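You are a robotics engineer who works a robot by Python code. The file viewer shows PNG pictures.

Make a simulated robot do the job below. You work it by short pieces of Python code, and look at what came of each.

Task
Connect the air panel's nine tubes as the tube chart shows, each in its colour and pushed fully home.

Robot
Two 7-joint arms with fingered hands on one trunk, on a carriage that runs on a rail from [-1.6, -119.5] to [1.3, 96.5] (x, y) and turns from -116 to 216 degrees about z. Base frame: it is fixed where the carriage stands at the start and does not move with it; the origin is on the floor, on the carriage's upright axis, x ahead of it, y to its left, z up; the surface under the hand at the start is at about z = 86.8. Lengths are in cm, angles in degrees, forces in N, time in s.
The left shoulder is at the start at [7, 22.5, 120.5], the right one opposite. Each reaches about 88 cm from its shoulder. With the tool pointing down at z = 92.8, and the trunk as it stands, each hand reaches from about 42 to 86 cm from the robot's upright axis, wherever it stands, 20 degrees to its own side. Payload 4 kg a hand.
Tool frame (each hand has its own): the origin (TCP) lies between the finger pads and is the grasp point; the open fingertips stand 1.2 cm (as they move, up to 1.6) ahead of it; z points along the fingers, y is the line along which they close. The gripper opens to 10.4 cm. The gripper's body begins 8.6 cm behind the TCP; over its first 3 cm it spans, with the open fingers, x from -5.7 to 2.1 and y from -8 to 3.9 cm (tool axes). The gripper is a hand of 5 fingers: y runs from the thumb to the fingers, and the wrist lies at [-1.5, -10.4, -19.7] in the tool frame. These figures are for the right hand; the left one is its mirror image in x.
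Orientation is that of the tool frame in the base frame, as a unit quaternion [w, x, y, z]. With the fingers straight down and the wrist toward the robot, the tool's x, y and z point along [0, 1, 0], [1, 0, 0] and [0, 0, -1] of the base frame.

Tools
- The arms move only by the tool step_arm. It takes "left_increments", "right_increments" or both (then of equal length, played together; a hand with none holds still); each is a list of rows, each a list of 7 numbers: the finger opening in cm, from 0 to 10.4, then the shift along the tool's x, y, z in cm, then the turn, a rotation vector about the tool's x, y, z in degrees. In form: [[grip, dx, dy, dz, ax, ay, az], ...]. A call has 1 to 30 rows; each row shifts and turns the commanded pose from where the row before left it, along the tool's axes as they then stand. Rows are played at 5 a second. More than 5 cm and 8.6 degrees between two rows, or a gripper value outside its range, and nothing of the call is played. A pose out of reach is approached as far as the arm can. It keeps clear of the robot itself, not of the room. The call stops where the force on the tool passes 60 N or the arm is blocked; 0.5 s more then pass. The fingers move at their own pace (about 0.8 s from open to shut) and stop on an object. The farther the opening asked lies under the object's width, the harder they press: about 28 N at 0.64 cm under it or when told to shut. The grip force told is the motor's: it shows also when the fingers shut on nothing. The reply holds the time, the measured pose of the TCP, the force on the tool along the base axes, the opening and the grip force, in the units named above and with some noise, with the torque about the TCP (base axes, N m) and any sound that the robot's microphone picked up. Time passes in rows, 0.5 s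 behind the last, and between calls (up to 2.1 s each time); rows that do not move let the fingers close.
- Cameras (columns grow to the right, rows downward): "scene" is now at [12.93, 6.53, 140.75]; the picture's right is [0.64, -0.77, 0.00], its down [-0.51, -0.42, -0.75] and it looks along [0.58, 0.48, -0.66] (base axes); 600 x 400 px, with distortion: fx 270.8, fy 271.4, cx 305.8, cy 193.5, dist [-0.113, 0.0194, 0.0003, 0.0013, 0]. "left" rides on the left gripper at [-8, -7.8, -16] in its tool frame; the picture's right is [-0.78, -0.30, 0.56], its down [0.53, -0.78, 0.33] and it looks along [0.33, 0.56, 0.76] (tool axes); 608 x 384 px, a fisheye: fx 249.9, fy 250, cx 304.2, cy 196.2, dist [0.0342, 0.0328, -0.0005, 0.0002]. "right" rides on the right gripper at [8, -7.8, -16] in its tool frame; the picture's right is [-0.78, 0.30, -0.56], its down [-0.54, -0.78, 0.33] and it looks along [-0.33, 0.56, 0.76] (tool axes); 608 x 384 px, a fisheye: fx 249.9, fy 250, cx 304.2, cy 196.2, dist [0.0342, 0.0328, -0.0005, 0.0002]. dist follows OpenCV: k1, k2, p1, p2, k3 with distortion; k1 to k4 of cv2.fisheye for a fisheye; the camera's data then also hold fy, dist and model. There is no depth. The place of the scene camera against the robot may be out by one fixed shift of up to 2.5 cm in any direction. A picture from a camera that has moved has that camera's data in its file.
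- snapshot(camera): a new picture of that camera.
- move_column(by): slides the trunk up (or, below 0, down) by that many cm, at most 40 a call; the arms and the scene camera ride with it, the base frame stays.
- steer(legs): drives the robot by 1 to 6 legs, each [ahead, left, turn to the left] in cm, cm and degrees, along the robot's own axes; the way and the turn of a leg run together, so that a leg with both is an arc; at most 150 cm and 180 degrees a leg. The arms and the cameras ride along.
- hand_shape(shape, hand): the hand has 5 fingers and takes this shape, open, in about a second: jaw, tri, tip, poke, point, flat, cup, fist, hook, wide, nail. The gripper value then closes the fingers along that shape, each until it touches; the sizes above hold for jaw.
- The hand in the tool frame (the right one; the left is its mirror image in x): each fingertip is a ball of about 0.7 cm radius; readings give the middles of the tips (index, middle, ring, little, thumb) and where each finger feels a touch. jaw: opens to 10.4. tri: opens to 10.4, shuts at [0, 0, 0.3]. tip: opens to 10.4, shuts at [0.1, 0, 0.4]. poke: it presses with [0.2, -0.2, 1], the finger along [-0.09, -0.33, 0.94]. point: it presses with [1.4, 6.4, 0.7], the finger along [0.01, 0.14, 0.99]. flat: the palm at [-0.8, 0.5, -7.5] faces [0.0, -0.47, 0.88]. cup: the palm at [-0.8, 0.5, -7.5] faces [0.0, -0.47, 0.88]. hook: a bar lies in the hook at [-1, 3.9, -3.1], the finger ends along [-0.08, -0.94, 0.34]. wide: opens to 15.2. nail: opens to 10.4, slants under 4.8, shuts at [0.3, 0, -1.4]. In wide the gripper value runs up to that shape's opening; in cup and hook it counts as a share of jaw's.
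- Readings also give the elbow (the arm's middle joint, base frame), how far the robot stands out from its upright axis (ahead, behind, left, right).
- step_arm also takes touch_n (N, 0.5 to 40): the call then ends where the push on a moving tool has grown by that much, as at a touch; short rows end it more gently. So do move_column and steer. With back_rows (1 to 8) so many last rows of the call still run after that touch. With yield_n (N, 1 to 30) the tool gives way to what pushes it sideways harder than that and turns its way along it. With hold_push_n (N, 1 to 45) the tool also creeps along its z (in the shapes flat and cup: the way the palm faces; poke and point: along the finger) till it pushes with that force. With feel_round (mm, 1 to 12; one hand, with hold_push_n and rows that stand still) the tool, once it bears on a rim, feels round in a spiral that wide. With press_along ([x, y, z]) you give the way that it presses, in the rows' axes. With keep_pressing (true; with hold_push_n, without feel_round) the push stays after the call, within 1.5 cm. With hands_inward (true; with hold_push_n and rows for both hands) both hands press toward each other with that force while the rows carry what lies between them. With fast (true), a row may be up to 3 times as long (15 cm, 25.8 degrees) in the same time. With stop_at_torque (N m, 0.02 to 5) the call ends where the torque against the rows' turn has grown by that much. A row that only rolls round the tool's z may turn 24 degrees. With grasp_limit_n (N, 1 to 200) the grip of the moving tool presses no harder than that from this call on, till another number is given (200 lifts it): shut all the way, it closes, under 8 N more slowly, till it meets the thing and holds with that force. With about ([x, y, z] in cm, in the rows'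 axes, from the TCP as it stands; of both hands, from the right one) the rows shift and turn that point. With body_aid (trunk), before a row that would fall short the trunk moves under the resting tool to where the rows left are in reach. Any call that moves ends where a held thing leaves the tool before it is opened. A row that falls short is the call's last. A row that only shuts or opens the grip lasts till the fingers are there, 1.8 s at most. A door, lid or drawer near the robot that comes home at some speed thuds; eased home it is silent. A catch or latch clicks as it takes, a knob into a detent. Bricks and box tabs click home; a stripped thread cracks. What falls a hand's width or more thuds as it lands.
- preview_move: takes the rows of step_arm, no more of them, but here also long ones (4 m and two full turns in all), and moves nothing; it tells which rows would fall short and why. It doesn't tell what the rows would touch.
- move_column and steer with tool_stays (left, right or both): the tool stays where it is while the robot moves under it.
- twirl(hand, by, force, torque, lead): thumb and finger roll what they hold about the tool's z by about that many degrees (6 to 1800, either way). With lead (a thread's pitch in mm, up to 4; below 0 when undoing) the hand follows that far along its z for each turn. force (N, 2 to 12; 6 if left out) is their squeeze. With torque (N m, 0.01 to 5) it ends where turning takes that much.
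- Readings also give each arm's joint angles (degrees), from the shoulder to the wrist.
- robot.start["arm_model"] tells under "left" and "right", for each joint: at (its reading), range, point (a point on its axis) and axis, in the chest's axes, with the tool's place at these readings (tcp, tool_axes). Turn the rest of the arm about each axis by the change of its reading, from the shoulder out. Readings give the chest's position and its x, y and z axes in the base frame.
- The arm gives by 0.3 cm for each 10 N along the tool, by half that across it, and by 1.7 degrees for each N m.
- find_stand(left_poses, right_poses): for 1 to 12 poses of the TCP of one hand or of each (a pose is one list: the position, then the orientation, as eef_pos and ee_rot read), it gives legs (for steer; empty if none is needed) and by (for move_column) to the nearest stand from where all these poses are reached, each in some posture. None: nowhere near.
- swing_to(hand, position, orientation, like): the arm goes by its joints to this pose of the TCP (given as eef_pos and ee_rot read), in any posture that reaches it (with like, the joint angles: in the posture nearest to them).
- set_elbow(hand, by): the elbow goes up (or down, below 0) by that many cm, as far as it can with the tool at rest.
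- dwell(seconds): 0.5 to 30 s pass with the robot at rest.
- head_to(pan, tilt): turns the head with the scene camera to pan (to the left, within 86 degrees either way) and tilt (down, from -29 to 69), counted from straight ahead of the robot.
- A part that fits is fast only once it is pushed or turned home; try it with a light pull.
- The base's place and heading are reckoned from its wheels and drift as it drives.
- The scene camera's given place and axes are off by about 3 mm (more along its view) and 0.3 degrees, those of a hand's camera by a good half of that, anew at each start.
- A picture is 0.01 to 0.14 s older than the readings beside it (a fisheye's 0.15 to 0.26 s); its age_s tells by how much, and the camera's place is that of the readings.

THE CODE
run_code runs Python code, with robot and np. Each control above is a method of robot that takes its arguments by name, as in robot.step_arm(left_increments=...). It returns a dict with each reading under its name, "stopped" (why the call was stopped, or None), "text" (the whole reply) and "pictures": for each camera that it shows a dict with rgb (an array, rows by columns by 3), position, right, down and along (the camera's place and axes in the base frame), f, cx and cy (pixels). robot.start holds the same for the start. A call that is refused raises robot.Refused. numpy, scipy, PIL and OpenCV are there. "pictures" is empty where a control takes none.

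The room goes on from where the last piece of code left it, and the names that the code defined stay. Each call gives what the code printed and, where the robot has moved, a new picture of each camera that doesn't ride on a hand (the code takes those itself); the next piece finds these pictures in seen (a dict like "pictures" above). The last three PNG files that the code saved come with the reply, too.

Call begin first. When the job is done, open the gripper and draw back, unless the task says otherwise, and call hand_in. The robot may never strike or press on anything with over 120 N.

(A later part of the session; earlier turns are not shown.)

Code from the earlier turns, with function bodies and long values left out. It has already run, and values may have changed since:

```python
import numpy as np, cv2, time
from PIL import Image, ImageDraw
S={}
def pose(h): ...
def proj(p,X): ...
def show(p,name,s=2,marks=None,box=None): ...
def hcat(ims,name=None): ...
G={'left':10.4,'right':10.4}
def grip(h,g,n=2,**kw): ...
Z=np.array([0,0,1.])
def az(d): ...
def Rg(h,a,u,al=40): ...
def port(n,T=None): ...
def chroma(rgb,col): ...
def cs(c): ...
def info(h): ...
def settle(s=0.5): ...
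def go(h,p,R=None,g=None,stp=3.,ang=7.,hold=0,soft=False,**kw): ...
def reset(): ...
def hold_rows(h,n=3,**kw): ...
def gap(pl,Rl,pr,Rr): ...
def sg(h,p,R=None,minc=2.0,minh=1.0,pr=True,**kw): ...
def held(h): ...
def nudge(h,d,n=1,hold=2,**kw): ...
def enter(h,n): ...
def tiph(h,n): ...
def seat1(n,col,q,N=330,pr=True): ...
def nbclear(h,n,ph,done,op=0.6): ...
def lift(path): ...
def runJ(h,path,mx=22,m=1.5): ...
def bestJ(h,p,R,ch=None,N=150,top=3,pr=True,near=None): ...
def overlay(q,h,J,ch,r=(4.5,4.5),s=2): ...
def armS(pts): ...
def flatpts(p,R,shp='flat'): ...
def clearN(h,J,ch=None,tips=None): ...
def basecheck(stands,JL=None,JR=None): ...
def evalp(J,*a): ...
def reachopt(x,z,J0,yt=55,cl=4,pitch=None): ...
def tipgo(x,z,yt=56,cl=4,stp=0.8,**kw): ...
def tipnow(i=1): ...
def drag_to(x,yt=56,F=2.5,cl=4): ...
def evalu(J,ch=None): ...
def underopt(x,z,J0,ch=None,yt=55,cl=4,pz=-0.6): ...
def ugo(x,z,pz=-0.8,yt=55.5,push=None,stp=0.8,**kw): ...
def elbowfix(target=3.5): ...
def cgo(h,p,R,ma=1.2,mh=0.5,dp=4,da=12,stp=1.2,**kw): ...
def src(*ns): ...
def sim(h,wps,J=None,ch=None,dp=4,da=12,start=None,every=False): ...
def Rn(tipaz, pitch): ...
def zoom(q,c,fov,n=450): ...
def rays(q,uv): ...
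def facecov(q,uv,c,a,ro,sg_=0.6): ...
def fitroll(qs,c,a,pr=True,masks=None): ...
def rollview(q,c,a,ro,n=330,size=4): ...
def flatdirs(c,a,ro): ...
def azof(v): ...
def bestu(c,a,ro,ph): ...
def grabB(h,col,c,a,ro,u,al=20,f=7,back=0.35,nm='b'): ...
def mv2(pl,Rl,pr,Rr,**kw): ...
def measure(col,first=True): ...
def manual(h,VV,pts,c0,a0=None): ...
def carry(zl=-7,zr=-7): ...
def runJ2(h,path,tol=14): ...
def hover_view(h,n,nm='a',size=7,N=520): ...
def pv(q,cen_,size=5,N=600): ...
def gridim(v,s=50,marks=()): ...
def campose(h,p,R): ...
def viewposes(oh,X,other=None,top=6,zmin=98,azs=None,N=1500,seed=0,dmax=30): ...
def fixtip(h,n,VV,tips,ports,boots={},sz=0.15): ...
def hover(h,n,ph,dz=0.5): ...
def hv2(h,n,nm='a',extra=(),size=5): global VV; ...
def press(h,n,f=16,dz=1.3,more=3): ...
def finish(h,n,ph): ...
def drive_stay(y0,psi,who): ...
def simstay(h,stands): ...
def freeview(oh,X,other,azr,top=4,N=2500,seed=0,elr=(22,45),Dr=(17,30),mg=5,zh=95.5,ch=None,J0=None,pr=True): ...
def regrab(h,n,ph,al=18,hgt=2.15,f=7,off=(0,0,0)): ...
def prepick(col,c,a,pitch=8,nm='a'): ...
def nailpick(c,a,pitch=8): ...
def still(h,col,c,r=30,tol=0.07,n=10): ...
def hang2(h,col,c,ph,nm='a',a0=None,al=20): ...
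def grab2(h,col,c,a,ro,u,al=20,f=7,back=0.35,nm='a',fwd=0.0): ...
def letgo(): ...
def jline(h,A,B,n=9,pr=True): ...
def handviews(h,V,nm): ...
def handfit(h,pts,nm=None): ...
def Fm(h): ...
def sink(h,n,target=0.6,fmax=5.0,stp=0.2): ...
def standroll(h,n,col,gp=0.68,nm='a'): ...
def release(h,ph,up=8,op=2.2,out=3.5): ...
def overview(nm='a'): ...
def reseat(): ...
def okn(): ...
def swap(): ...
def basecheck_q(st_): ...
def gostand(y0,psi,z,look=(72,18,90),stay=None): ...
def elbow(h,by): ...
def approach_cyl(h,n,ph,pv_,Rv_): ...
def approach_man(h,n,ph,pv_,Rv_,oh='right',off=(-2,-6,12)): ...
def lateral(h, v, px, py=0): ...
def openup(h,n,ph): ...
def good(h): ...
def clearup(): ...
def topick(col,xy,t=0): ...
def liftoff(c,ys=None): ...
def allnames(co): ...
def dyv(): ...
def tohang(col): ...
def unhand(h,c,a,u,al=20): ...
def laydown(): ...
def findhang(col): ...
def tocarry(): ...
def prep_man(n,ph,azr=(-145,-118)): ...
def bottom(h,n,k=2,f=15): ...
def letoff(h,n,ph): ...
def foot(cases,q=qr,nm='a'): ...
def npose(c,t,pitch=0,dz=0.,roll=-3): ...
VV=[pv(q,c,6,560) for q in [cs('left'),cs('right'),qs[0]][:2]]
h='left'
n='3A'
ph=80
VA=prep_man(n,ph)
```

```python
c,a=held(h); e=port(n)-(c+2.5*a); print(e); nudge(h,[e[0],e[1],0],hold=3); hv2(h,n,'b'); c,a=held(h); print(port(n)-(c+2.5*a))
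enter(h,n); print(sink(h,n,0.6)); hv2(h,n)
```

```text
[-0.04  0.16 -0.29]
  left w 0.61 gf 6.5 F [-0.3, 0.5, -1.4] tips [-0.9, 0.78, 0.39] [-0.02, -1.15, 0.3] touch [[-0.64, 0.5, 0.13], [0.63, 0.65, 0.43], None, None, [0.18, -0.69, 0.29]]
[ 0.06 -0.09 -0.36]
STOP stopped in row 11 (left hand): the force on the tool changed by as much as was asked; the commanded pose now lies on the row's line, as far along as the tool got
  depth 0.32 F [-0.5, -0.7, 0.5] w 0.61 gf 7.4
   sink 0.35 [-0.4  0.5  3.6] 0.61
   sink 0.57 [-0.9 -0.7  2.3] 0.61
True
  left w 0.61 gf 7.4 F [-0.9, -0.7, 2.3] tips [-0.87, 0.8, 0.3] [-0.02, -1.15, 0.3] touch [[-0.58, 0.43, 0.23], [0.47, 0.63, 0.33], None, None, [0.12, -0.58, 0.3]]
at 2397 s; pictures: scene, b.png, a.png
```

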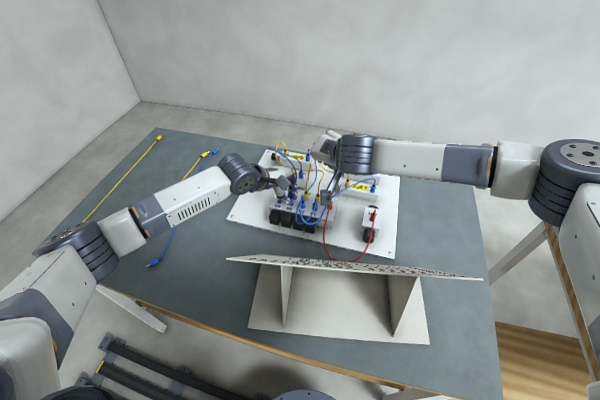

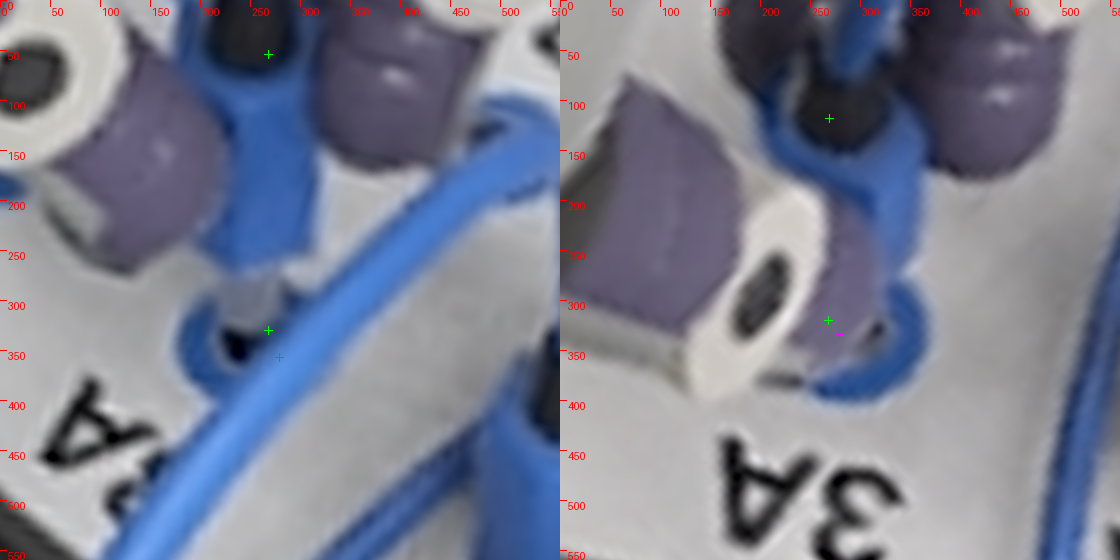

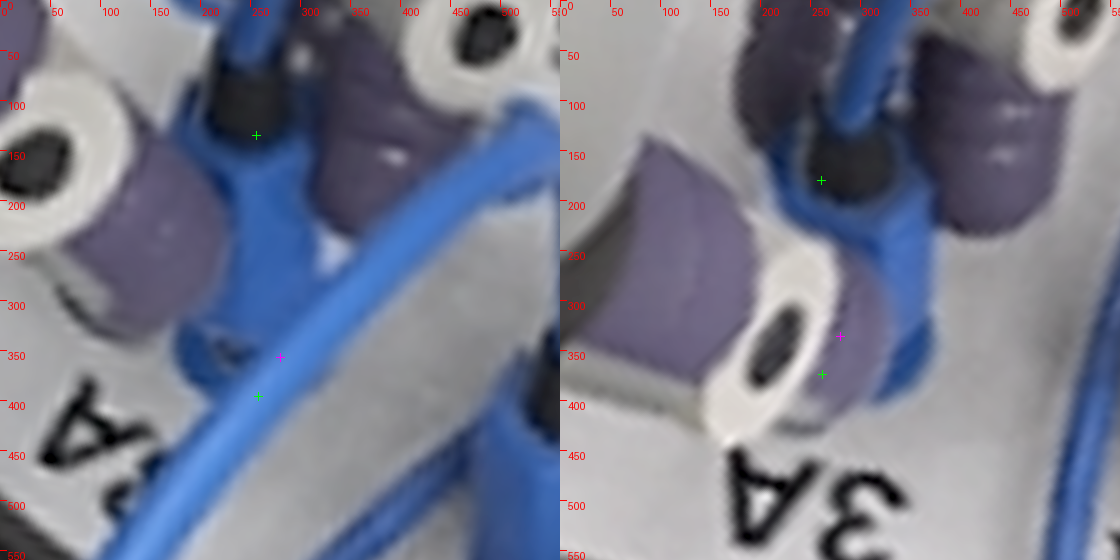

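```python
print(tiph(h,n)); ok=press(h,n,f=18,dz=1.2); print(ok); hv2(h,n)
```

```text
2.4654189083720013
  shove: tips 2.47 -> 2.00 F [-2.4, 1.3, 13.3] w 0.61 gf 18.3
SOUND: heard: snap
  more: tips 1.60 F [-3.0, 0.6, 12.1] w 0.61
True
  left w 0.61 gf 18.0 F [-3.0, 0.6, 12.1] tips [-0.84, 0.78, 0.44] [-0.14, -1.02, 0.21] touch [[-0.56, 0.5, 0.32], [0.6, 0.54, 0.35], None, None, [0.01, -0.64, 0.28]]
at 2399 s; pictures: scene, a.png
```

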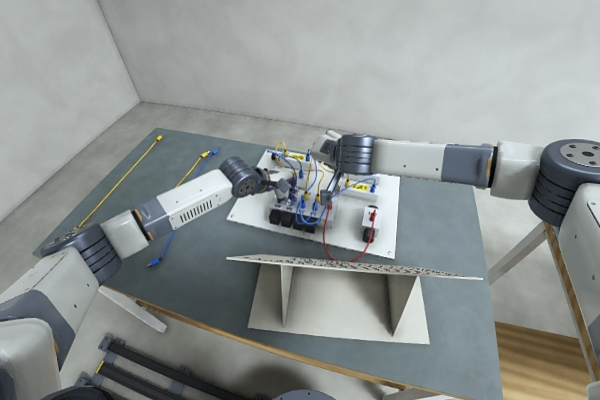

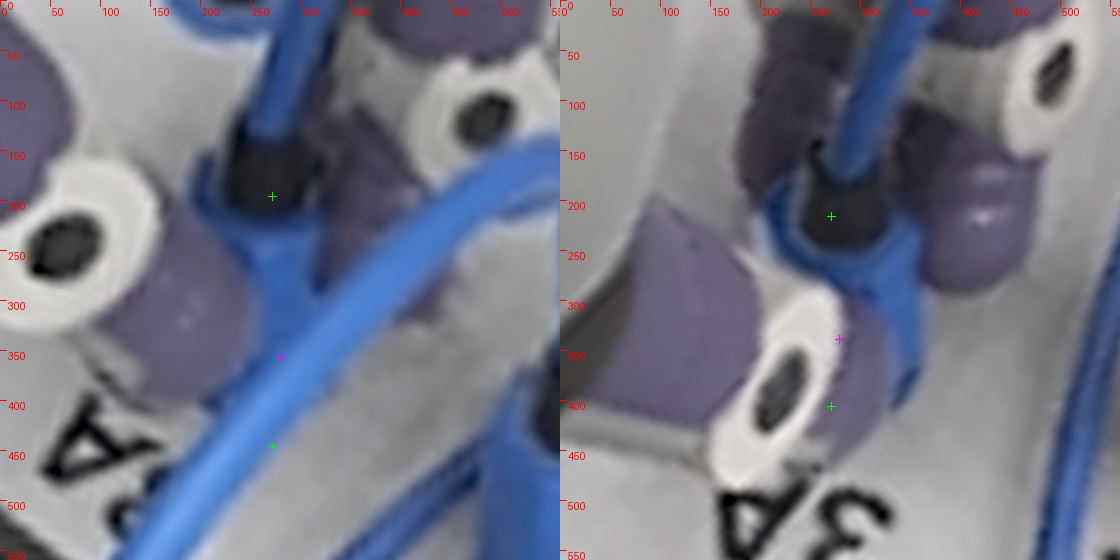

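```python
bottom(h,n); letoff(h,n,ph); settle(); ql=cs('left'); qr=cs('right')
hcat([seat1(n,'blue',ql),seat1(n,'blue',qr),show(ql,None,1.0)],'b'); clearup()
```

```text
bottom [-2.5, -0.1, 13.1] 1.59
  bottom [-1.2, 0.3, 15.8] 1.56
  off by [-0.19  0.14 -0.62] 0.4 [49.3, 34.2, -64.4, 82.9, 50.5, -42.8, 30.4]
  seat 3A gap -0.10 err 0.114 elev 71
  seat 3A gap 0.10 err 0.204 elev 51
  left at [ 66.1  36.  112. ] arm clr 19.4 chart marg 51 [ 69.  37. -56.  69.  80. -64.   9.]
  right at [ 68.   -0.1 113.1] arm clr 17.5 chart marg 50 [  86.   45.  -87.   92. -114.   56. -122.]
at 2424 s; pictures: scene, b.png, a.png
```

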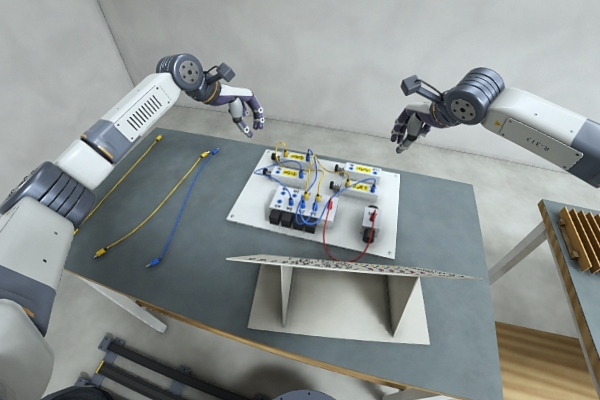

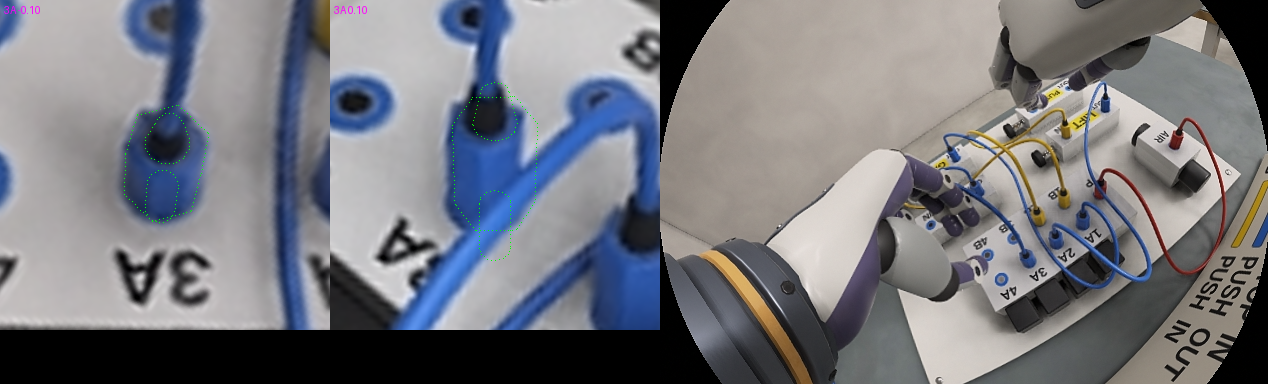

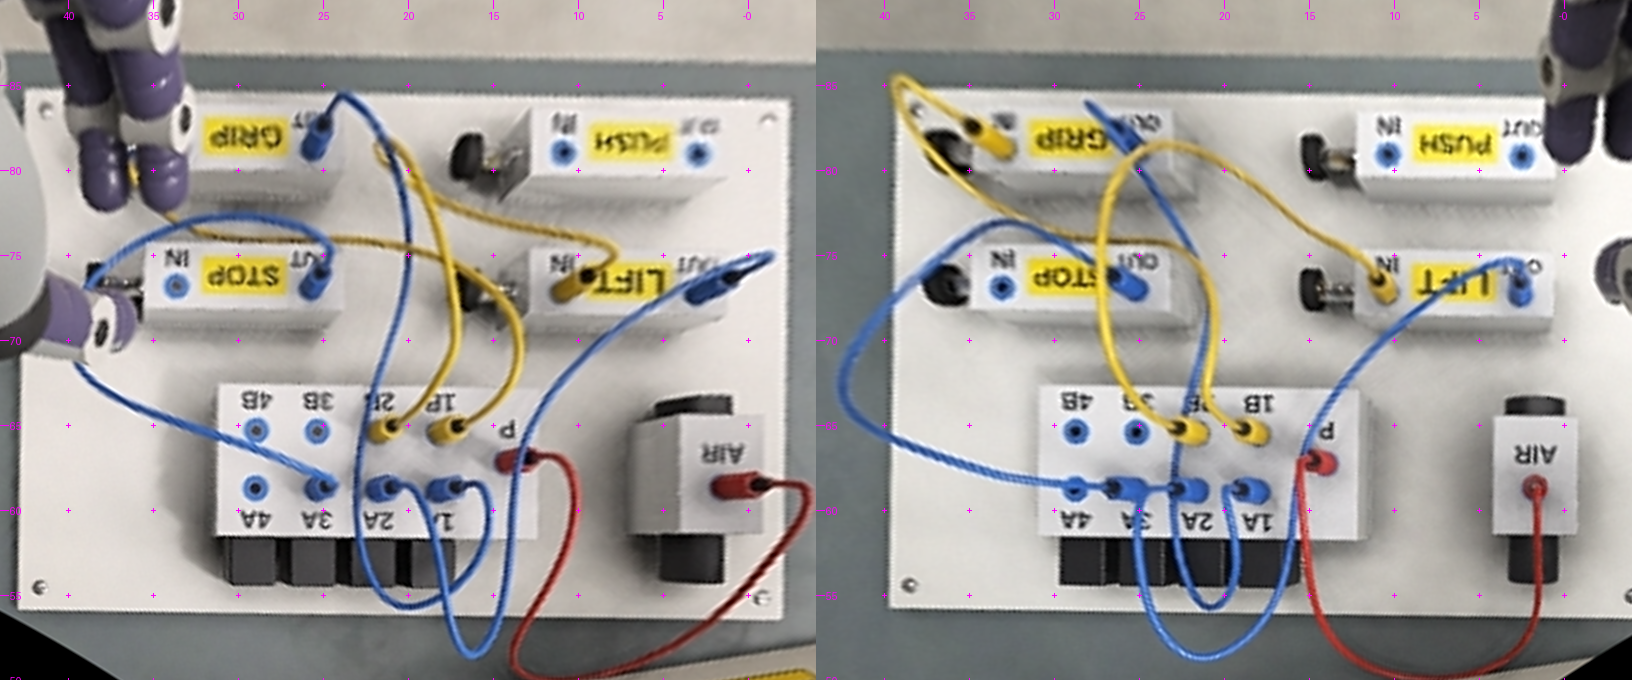

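```python
from scipy.ndimage import maximum_filter
def carve(col,qs,box=(56,86,15,46,88,110),d=0.3,nm='a',s=16,th=0.25):
    g=np.stack(np.meshgrid(np.arange(box[0],box[1],d),np.arange(box[2],box[3],d),np.arange(box[4],box[5],d),indexing='ij'),-1).reshape(-1,3)
    for q,k in qs:
        m=maximum_filter(chroma(q['rgb'],col),k)>th; uv=np.round(proj(q,g)).astype(int); okk=(uv[:,0]>=0)&(uv[:,1]>=0)&(uv[:,0]<m.shape[1])&(uv[:,1]<m.shape[0])
        keep=np.zeros(len(g),bool); keep[okk]=m[uv[okk,1],uv[okk,0]]; g=g[keep]
    import colorsys
    W=int((box[3]-box[2])*s); ims=[Image.new('RGB',(W,int((box[1]-box[0])*s)),'white') for i in range(2)]
    for im,ax,hi,lo in ((ims[0],0,box[1],box[0]),(ims[1],2,box[5],box[4])):
        D=ImageDraw.Draw(im)
        for y_ in range(int(box[2]//5*5),int(box[3])+1,5): D.line([(box[3]-y_)*s,0,(box[3]-y_)*s,999],fill=(220,220,220)); D.text(((box[3]-y_)*s,0),str(y_),fill=(0,0,0))
        for x_ in range(int(lo//5*5),int(hi)+1,5): D.line([0,(hi-x_)*s,999,(hi-x_)*s],fill=(220,220,220)); D.text((0,(hi-x_)*s),str(x_),fill=(0,0,0))
        for X in g[np.argsort(g[:,2])]:
            t=(X[2]-box[4])/(box[5]-box[4]) if ax==0 else (X[0]-box[0])/(box[1]-box[0]); u,v_=(box[3]-X[1])*s,(hi-X[ax])*s
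            D.ellipse([u-2,v_-2,u+2,v_+2],fill=tuple(int(255*k) for k in colorsys.hsv_to_rgb(0.8*t,1,0.9)))
    hcat(ims,nm); return g
q1=cs('left'); q2=cs('right'); sg('left',[64,46,112],Rg('left',-Z,az(95),30)); settle(); q3=cs('left')
g=carve('blue',[(q3,3),(q2,3),(cs('scene'),5)]); hcat([show(q3,None,1.3)],'b')
```

```text
left at [ 64.   46.1 112. ] arm clr 22.8 chart marg 56 [ 63.  47. -50.  69.  86. -59.  14.]
at 2426 s; pictures: scene, a.png, b.png
```

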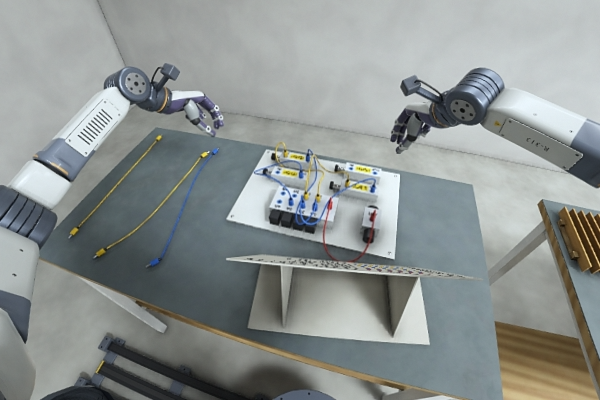

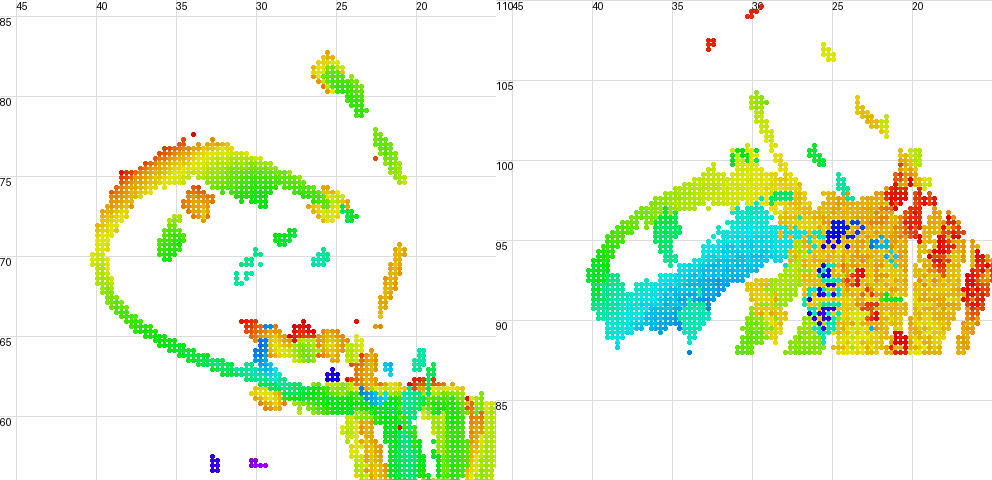

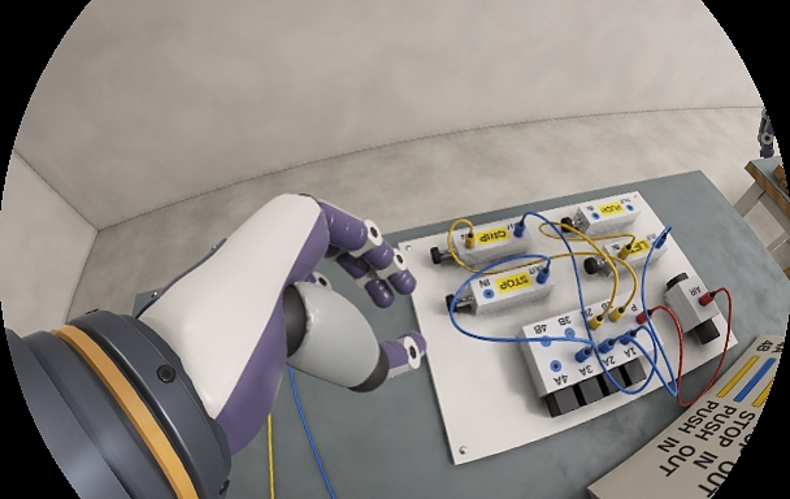

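```python
Ra=Rg('left',-Z,az(48),5); Rb=Rg('left',-Z,az(40),5)
W=[([66.3,36.8,103],Ra),([66.3,36.8,94],Ra),([67,36,100],Ra),([67.5,31,104.5],Rb),([67.5,25,106],Rb),([67.5,18,104],Rb),([67.5,13,101],Rb),([67.5,13,110],Rb)]
sim('left',W); print(gap(np.array([67.5,13,101.]),Rb,*pose('right')))
```

```text
[ 66.3  36.8 103. ] arm 16.1 hand 11.8 marg 49 err 0.00 [ 66.  29. -57.  52.  87. -66. -39.] elbow [ 29.  48. 122.] wrist [ 61.  46. 123.]
[66.3 36.8 94. ] arm 12.8 hand 4.0 marg 38 err 0.00 [ 61.  24. -56.  40.  88. -59. -49.] elbow [ 29.  45. 119.] wrist [ 61.  46. 114.]
[ 67  36 100] arm 13.7 hand 6.0 marg 42 err 0.00 [ 65.  26. -57.  47.  87. -63. -42.] elbow [ 29.  46. 121.] wrist [ 61.  45. 120.]
[ 67.5  31.  104.5] arm 13.7 hand 10.5 marg 45 err 0.00 [ 70.  22. -58.  47.  88. -69. -43.] elbow [ 31.  45. 123.] wrist [ 63.  41. 124.]
[ 67.5  25.  106. ] arm 12.7 hand 13.3 marg 42 err 0.00 [ 70.  19. -60.  52.  85. -68. -34.] elbow [ 32.  43. 123.] wrist [ 63.  35. 126.]
[ 67.5  18.  104. ] arm 9.8 hand 12.1 marg 36 err 0.00 [ 69.  13. -62.  53.  81. -63. -28.] elbow [ 33.  40. 122.] wrist [ 63.  28. 124.]
[ 67.5  13.  101. ] arm 6.6 hand 9.1 marg 30 err 0.00 [ 67.   7. -64.  49.  79. -59. -27.] elbow [ 34.  36. 121.] wrist [ 63.  23. 121.]
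[ 67.5  13.  110. ] arm 7.9 hand 12.1 marg 31 err 0.00 [ 74.   9. -63.  55.  80. -67. -20.] elbow [ 35.  37. 125.] wrist [ 63.  23. 130.]
7.960449941701241
at 2426 s; pictures: none, as the robot has not moved
```

```python
sg('right',[68,-10,113],Rg('right',-Z,az(-80),25),pr=False); grip('left',5.0,1,grasp_limit_n=3)
sg('left',*W[0],pr=False); settle(); ims=[zoom(cs('left'),[66.3,36.8,96],40,450)]
sg('left',*W[1],stp=0.8,touch_n=4); ims.append(zoom(cs('left'),[66.3,36.8,96],40,450))
G['left']=0.; hold_rows('left',6,grasp_limit_n=3); info('left'); ims.append(zoom(cs('left'),[66.3,36.8,96],40,450)); ims.append(zoom(cs('right'),[66.3,36.8,96],20,450)); hcat(ims,'a')
```

```text
left at [66.3 37.  93.8] arm clr 12.7 chart marg 39 [ 60.  24. -56.  41.  88. -59. -49.]
  left w 0.01 gf 2.9 F [0.1, -0.8, -0.4] tips [-0.9, 0.07, 0.45] [0.08, -0.52, 0.45] touch None
at 2439 s; pictures: scene, a.png
```

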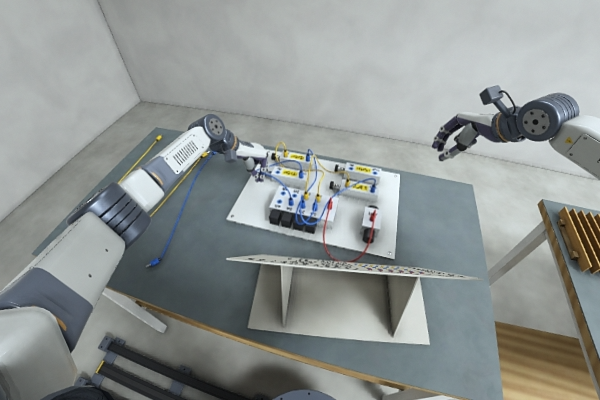

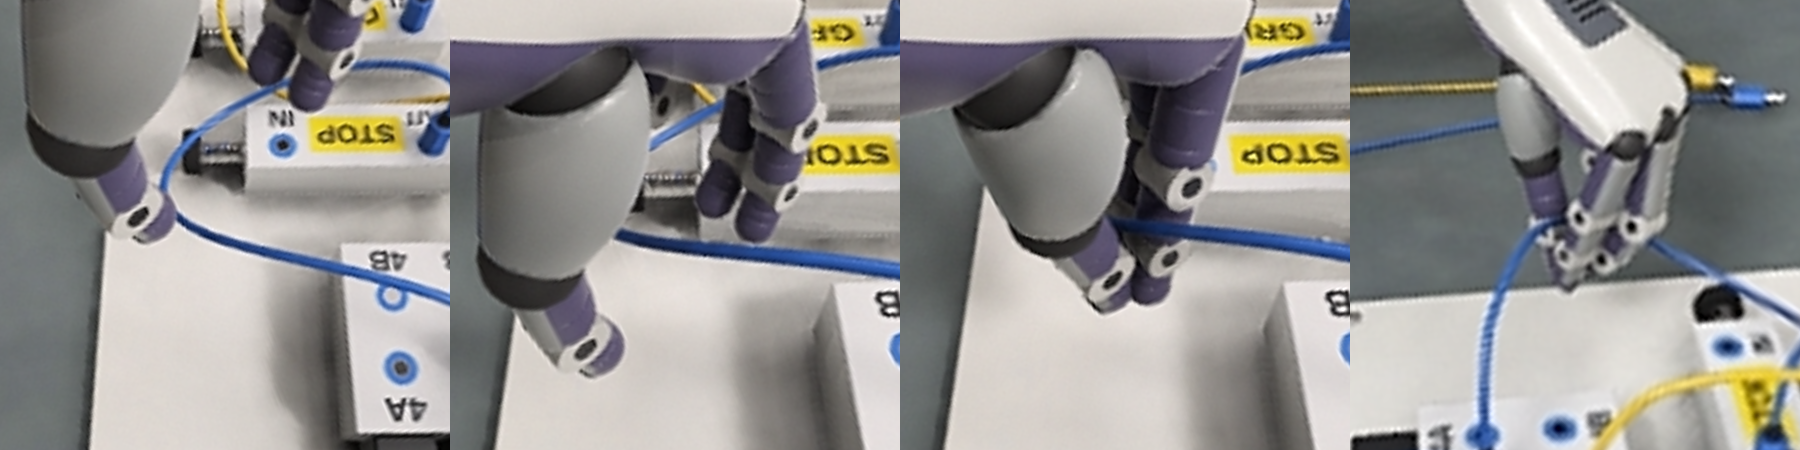

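```python
ims=[]
for w in W[2:7]:
    go('left',np.array(w[0],float),w[1],stp=0.8,touch_n=3.5,hold=1); print(pose('left')[0],S['left_ft_force']); ims.append(zoom(cs('scene'),[68,25,97],30,360))
hcat(ims,'a'); hcat([show(cs('left'),None,1.2),show(cs('right'),None,1.2)],'b')
```

```text
[67.01 36.02 99.92] [-0.1, 1.2, 0.4]
[ 67.33  31.03 104.36] [-0.4, 0.4, -0.4]
[ 67.38  24.94 105.96] [0.4, 0.4, -0.3]
[ 67.36  18.04 103.9 ] [-0.6, 0.5, -0.5]
[ 67.4   13.12 100.72] [-0.5, 1.7, -0.5]
at 2457 s; pictures: scene, a.png, b.png
```

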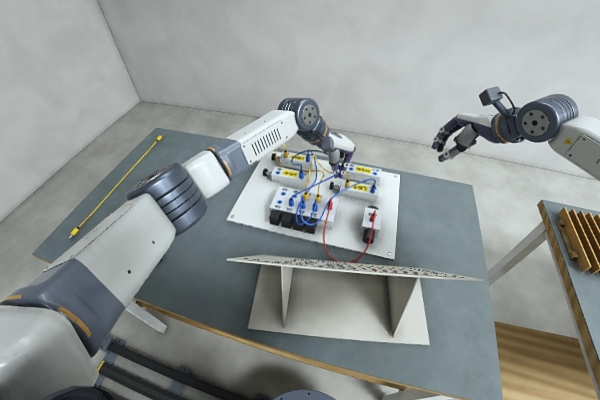

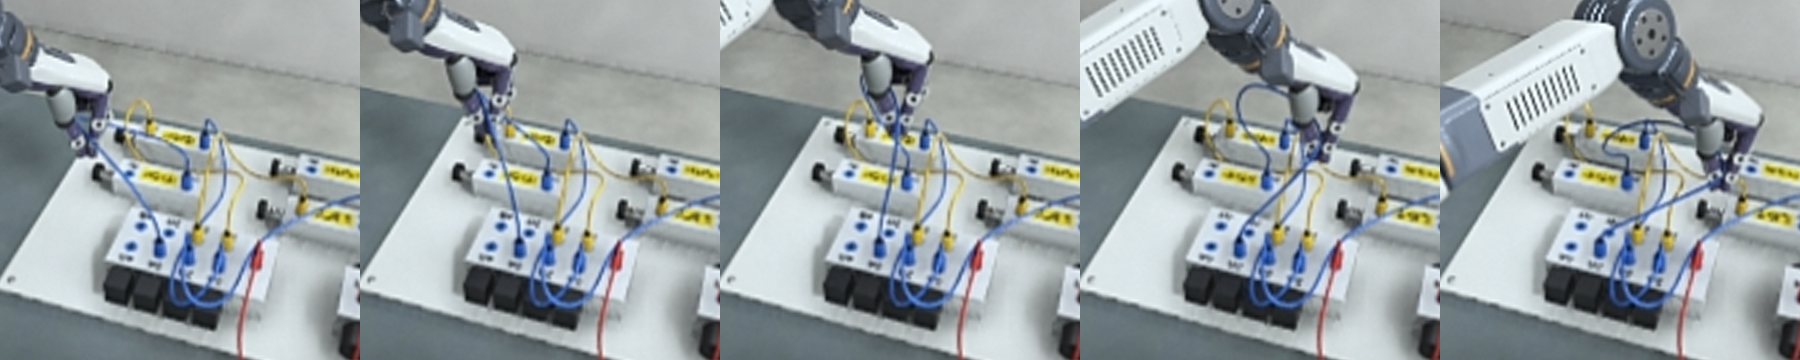

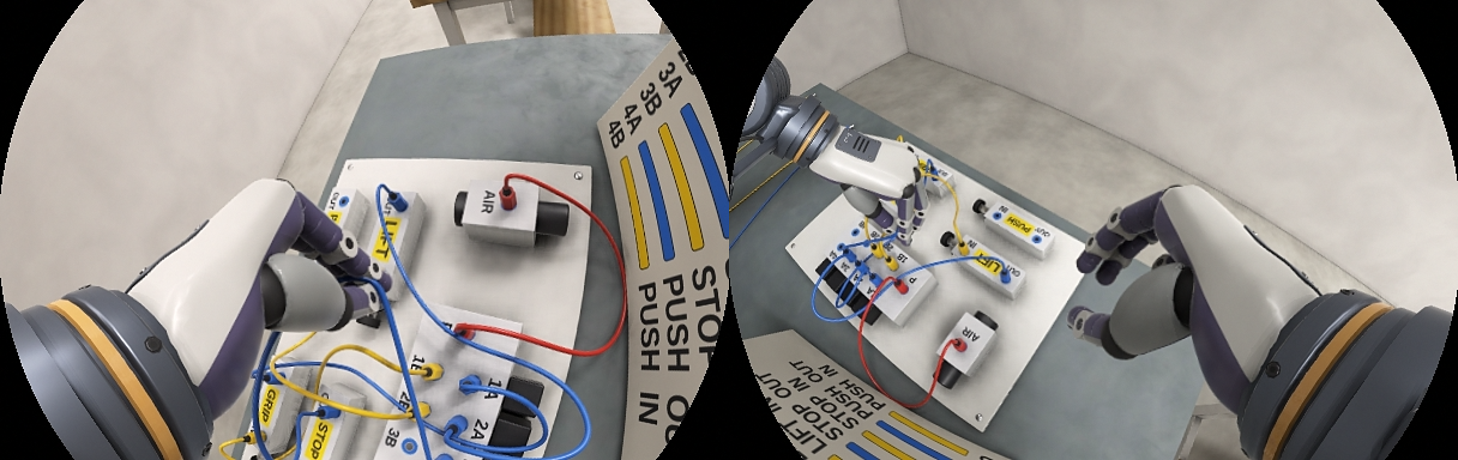

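```python
go('left',np.array([68,10,100.]),Rb,stp=0.6,touch_n=3.5,hold=3); print(S['left_ft_force']); settle(2)
grip('left',5.0,3); reset(); go('left',np.array([68,11,112.]),Rb,stp=0.8,touch_n=3.5,hold=2)
sg('left',[66,26,116],Rg('left',-Z,az(70),15),pr=False); sg('left',[66,36,114],Rg('left',-Z,az(80),20)); sg('right',[68,0,113],Rg('right',-Z,az(-80),15)); settle(); overview()
```

```text
[-2.5, 5.0, 0.9]
STOP stopped in row 13 (left hand): the force on the tool changed by as much as was asked; the commanded pose now lies on the row's line, as far along as the tool got
Traceback (most recent call last):
  File "code324", line 2, in <module>
    grip('left',5.0,3); reset(); go('left',np.array([68,11,112.]),Rb,stp=0.8,touch_n=3.5,hold=2)
                                 ~~^^^^^^^^^^^^^^^^^^^^^^^^^^^^^^^^^^^^^^^^^^^^^^^^^^^^^^^^^^^^^
Stop: stopped in row 13 (left hand): the force on the tool changed by as much as was asked; the commanded pose now lies on the row's line, as far along as the tool got
at 2468 s; pictures: scene
```

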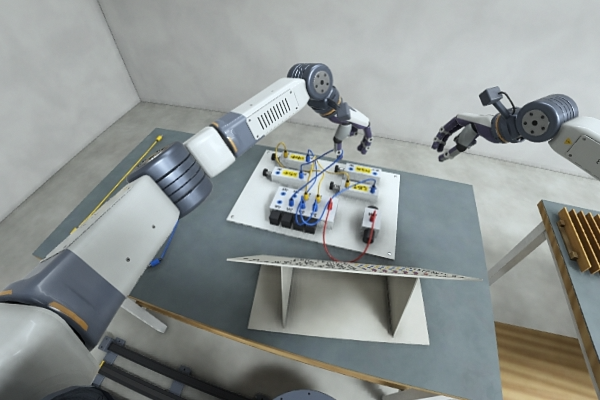

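```python
info('left'); print(pose('left')[0]); p=pose('left')[0]
hcat([show(cs('left'),None,1.2),zoom(cs('right'),p,30,460),zoom(cs('scene'),p+[0,6,-4],30,460)],'a')
```

```text
left w 5.01 gf 0.0 F [-0.3, 1.7, -2.9] tips [-0.84, 3.18, 0.42] [-0.02, -3.32, 0.32] touch None
[ 68.09  10.69 108.21]
at 2468 s; pictures: a.png
```

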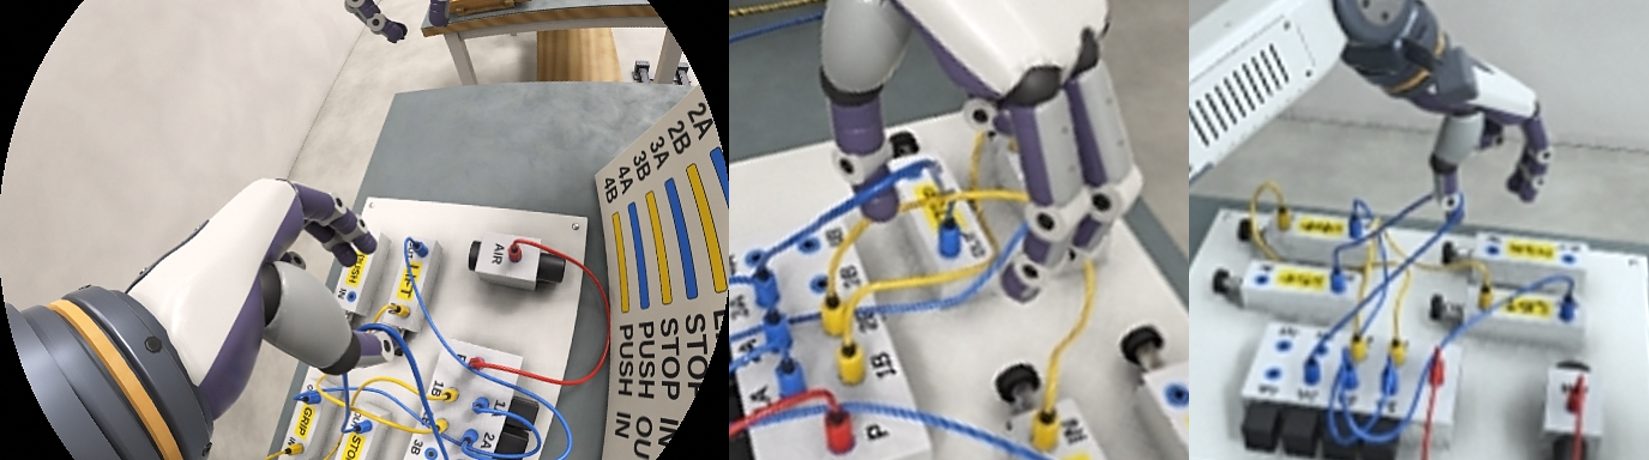

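```python
go('left',np.array([67.5,14,106.]),Rb,stp=0.6,hold=1); print(S['left_ft_force']); grip('left',8.5,3); reset()
go('left',np.array([67.5,15,114.]),Rb,stp=0.6,touch_n=3.0,hold=2,soft=True); print(S['left_ft_force']); p=pose('left')[0]
hcat([show(cs('left'),None,1.2),zoom(cs('right'),p+[0,3,-5],35,460),zoom(cs('scene'),p+[0,6,-10],30,460)],'a')
```

```text
[0.7, 0.0, 0.4]
[0.1, -0.3, 0.0]
at 2475 s; pictures: scene, a.png
```

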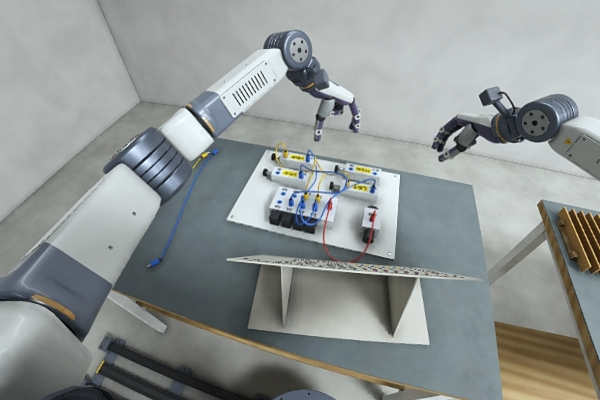

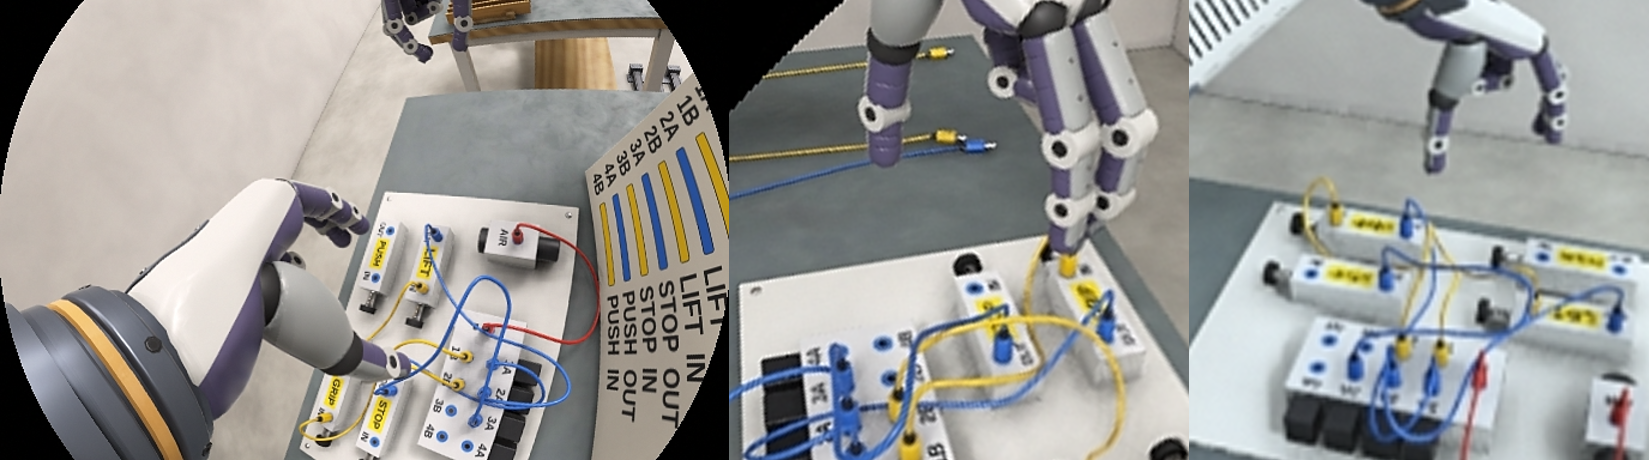

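```python
grip('left',2.2,1); sg('left',[66,26,118],Rg('left',-Z,az(70),15),pr=False); sg('left',[66,36,114],Rg('left',-Z,az(80),20),pr=False); sg('right',[68,0,113],Rg('right',-Z,az(-80),15),pr=False); settle(); overview('b')
c,a=topick('yellow',(84,89.7),0); print(c,azof(a))
```

```text
gap 28.9 dist 46 | l err 0.0 m 30 arm 21.2 hand 25.4 [ 74  57 -43  97  86 -85  13] | r err 0.0 m 27 arm 19.4 hand 24.0 [ 102   53  -76  103  -89   75 -145]
  base clr 11.6
base [  0.7   69.77 -40.3 ] chest [1.05, 69.45, 134.25]
plug [83.9  90.03 86.65] a [ 1. -0.  0.] az -0.0 el 0.0 roll 0 rms 0.116 dil [0.75]
  left at [84.  90.  87.9] arm clr 15.5 table marg 26 [ 51.  53. -56.  43.  34. -89. 124.]
plug [83.76 90.18 86.65] a [ 1.   -0.01 -0.  ] az -0.6 el -0.0 roll 0 rms 0.111 dil [0.49]
[83.76 90.18 86.65] -0.6355471125108341
at 2509 s; pictures: scene, b.png, a.png
```

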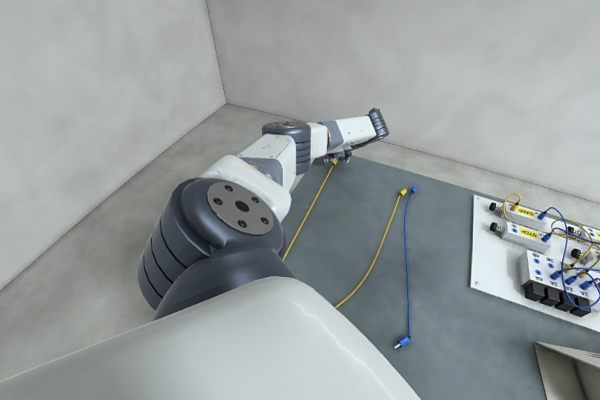

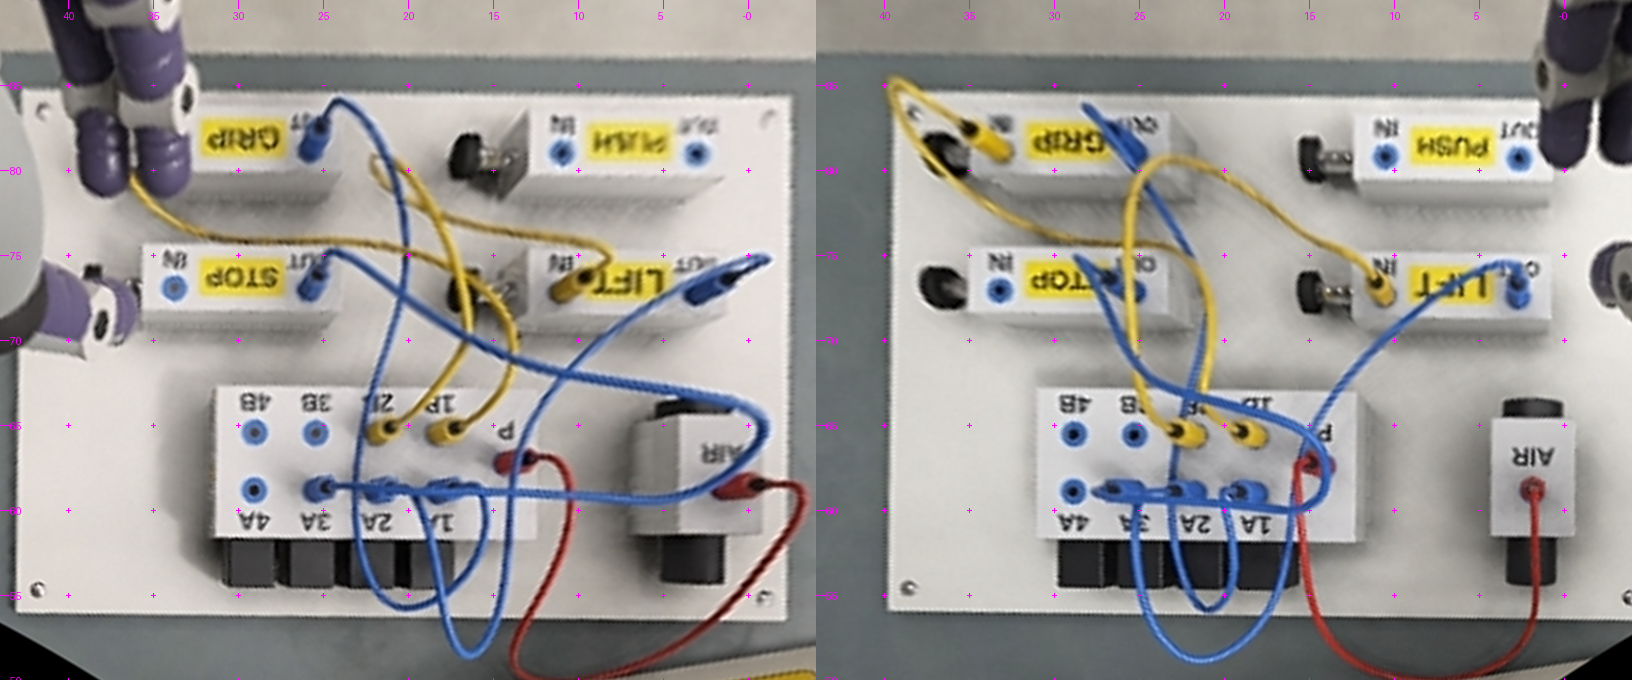

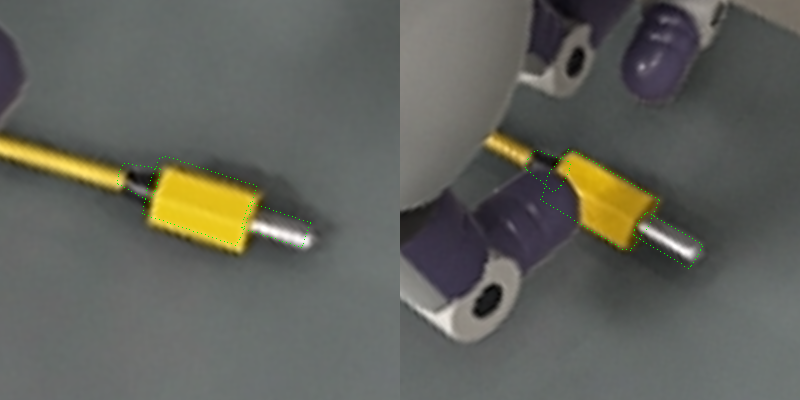

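```python
im=nailpick(c,a); okn(); hcat([im],'a')
```

```text
STOP stopped in row 8 (left hand): the force on the tool changed by as much as was asked; the commanded pose now lies on the row's line, as far along as the tool got
  down z 0.20288933238490192 [-0.4, 0.7, -0.5]
  left w 1.02 gf 4.8 F [-0.9, -1.1, 3.1] tips [-0.41, 1.11, -1.33] [-0.34, -1.43, -1.59] touch [[-0.3, 0.59, -1.15], None, None, None, [-0.35, -0.86, -1.23]]
  left w 0.79 gf 4.9 F [0.4, 0.2, -0.3] tips [-0.29, 1.02, -1.23] [-0.28, -1.27, -1.49] touch [[-0.17, 0.48, -0.9], None, None, None, [-0.29, -0.85, -1.07]]
  left w 0.78 gf 3.7 F [0.2, -0.1, 0.2] tips [-0.35, 1.01, -1.27] [-0.28, -1.27, -1.49] touch [[-0.1, 0.58, -0.87], None, None, None, [-0.31, -0.77, -1.08]]
at 2518 s; pictures: scene, a.png
```

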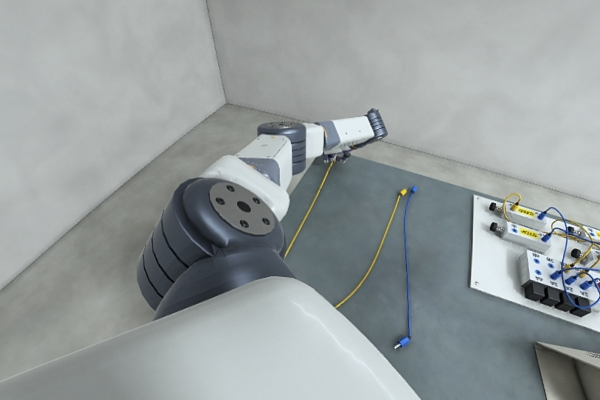

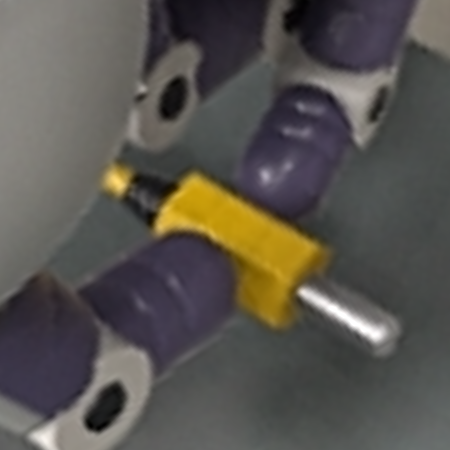

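```python
cgo('left',[81,88.5,94],Rn(-22,25),dp=10,da=25,stp=1.3); okn(); cgo('left',[77,86,102],Rn(-40,38),dp=10,da=25,stp=1.3); okn()
gostand(84,-29,135,look=(60,80,100),stay='left'); okn()
for w in [([69,83,114],Rn(-62,50)),([63,82,127],Rn(-78,60))]: cgo('left',*w,dp=10,da=25,stp=1.5); okn()
for w in [([60,81,134],Rn(-79,64)),([59,78,146],Rn(-80,69))]: cgo('left',*w,dp=10,da=25,stp=0.8); okn()
gostand(76,-29,135,look=(60,72,100)); okn()
c,a,ro,Q=tohang('yellow')
```

```text
at [81.08 88.54 93.77] [ 32.  78. -51.  87.  35. -74. 138.] [20.4, 8.5]
  left w 0.76 gf 3.5 F [0.1, -0.4, -0.1] tips [-0.35, 1.01, -1.27] [-0.28, -1.27, -1.49] touch [[-0.1, 0.48, -0.86], None, None, None, [-0.32, -0.76, -1.09]]
  at [ 77.13  86.23 101.69] [ 27. 100. -55. 110.  28. -53. 152.] [25.8, 16.0]
  left w 0.76 gf 3.3 F [0.6, 0.0, 0.1] tips [-0.35, 1.01, -1.27] [-0.28, -1.27, -1.49] touch [[-0.03, 0.51, -0.98], None, None, None, [-0.26, -0.76, -1.02]]
  base clr 11.8
base [  1.03  69.46 -29.1 ] chest [0.92, 69.23, 134.97]
base [  1.03  83.97 -28.8 ] chest [1.14, 83.75, 135.03]
  left w 0.76 gf 3.8 F [0.0, -0.1, -0.1] tips [-0.35, 1.01, -1.27] [-0.28, -1.27, -1.49] touch [[-0.01, 0.53, -0.97], None, None, None, [-0.19, -0.83, -1.0]]
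  at [ 68.82  82.85 114.02] [ 41.  69. -51. 121.  18. -63. 134.] [27.4, 26.9]
  left w 0.75 gf 3.2 F [-0.3, 0.4, -0.3] tips [-0.35, 1.01, -1.27] [-0.28, -1.27, -1.49] touch [[-0.08, 0.54, -0.87], None, None, None, [-0.21, -0.82, -1.04]]
  at [ 62.86  81.93 126.88] [ 45.  84. -42. 131.  39. -46. 127.] [25.3, 25.1]
  left w 0.75 gf 3.2 F [0.4, -0.7, -0.1] tips [-0.35, 1.01, -1.27] [-0.28, -1.27, -1.49] touch [[-0.14, 0.48, -0.92], None, None, None, [-0.24, -0.74, -1.02]]
  at [ 60.03  80.76 134.01] [ 52.  83. -36. 135.  48. -54. 126.] [22.3, 22.2]
  left w 0.75 gf 3.7 F [-0.9, 0.0, -0.3] tips [-0.35, 1.01, -1.27] [-0.28, -1.27, -1.49] touch [[-0.1, 0.52, -0.84], None, None, None, [-0.21, -0.83, -1.0]]
  at [ 58.76  77.89 146.02] [ 73.  67. -33. 129.  59. -73. 120.] [21.0, 20.9]
  left w 0.75 gf 3.3 F [0.5, 1.8, -0.3] tips [-0.35, 1.01, -1.27] [-0.28, -1.27, -1.49] touch [[-0.1, 0.47, -0.93], None, None, None, [-0.18, -0.83, -0.94]]
  base clr 20.9
base [  1.23  75.89 -29.  ] chest [1.06, 75.91, 135.07]
  left w 0.75 gf 2.9 F [-0.2, -0.3, -0.3] tips [-0.35, 1.01, -1.27] [-0.28, -1.27, -1.49] touch [[-0.13, 0.52, -0.81], None, None, None, [-0.14, -0.7, -1.01]]
  at [ 58.8   69.39 151.98] [ 83.  60. -33. 122.  62. -80. 117.] [21.1, 20.9]
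  left w 0.75 gf 3.7 F [-0.7, -0.5, -0.1] tips [-0.35, 1.01, -1.27] [-0.28, -1.27, -1.49] touch [[-0.09, 0.46, -0.87], None, None, None, [-0.2, -0.81, -1.01]]
  swing px 0.6
  rough [ 58.04  72.39 104.85] [0.57, 0.43]
plug [ 58.09  72.44 105.32] a [ 0.03 -0.   -1.  ] az -5.7 el -88.5 roll 20 rms 0.135 dil [ 0.14 -0.32 -0.02]
   view 0 n 353 best 24.0 contrast 1.37
   view 1 n 126 best 12.0 contrast 1.27
   view 2 n 232 best 21.0 contrast 1.31
  flats toward [-84, -144]
at 2571 s; pictures: scene, a.png
```

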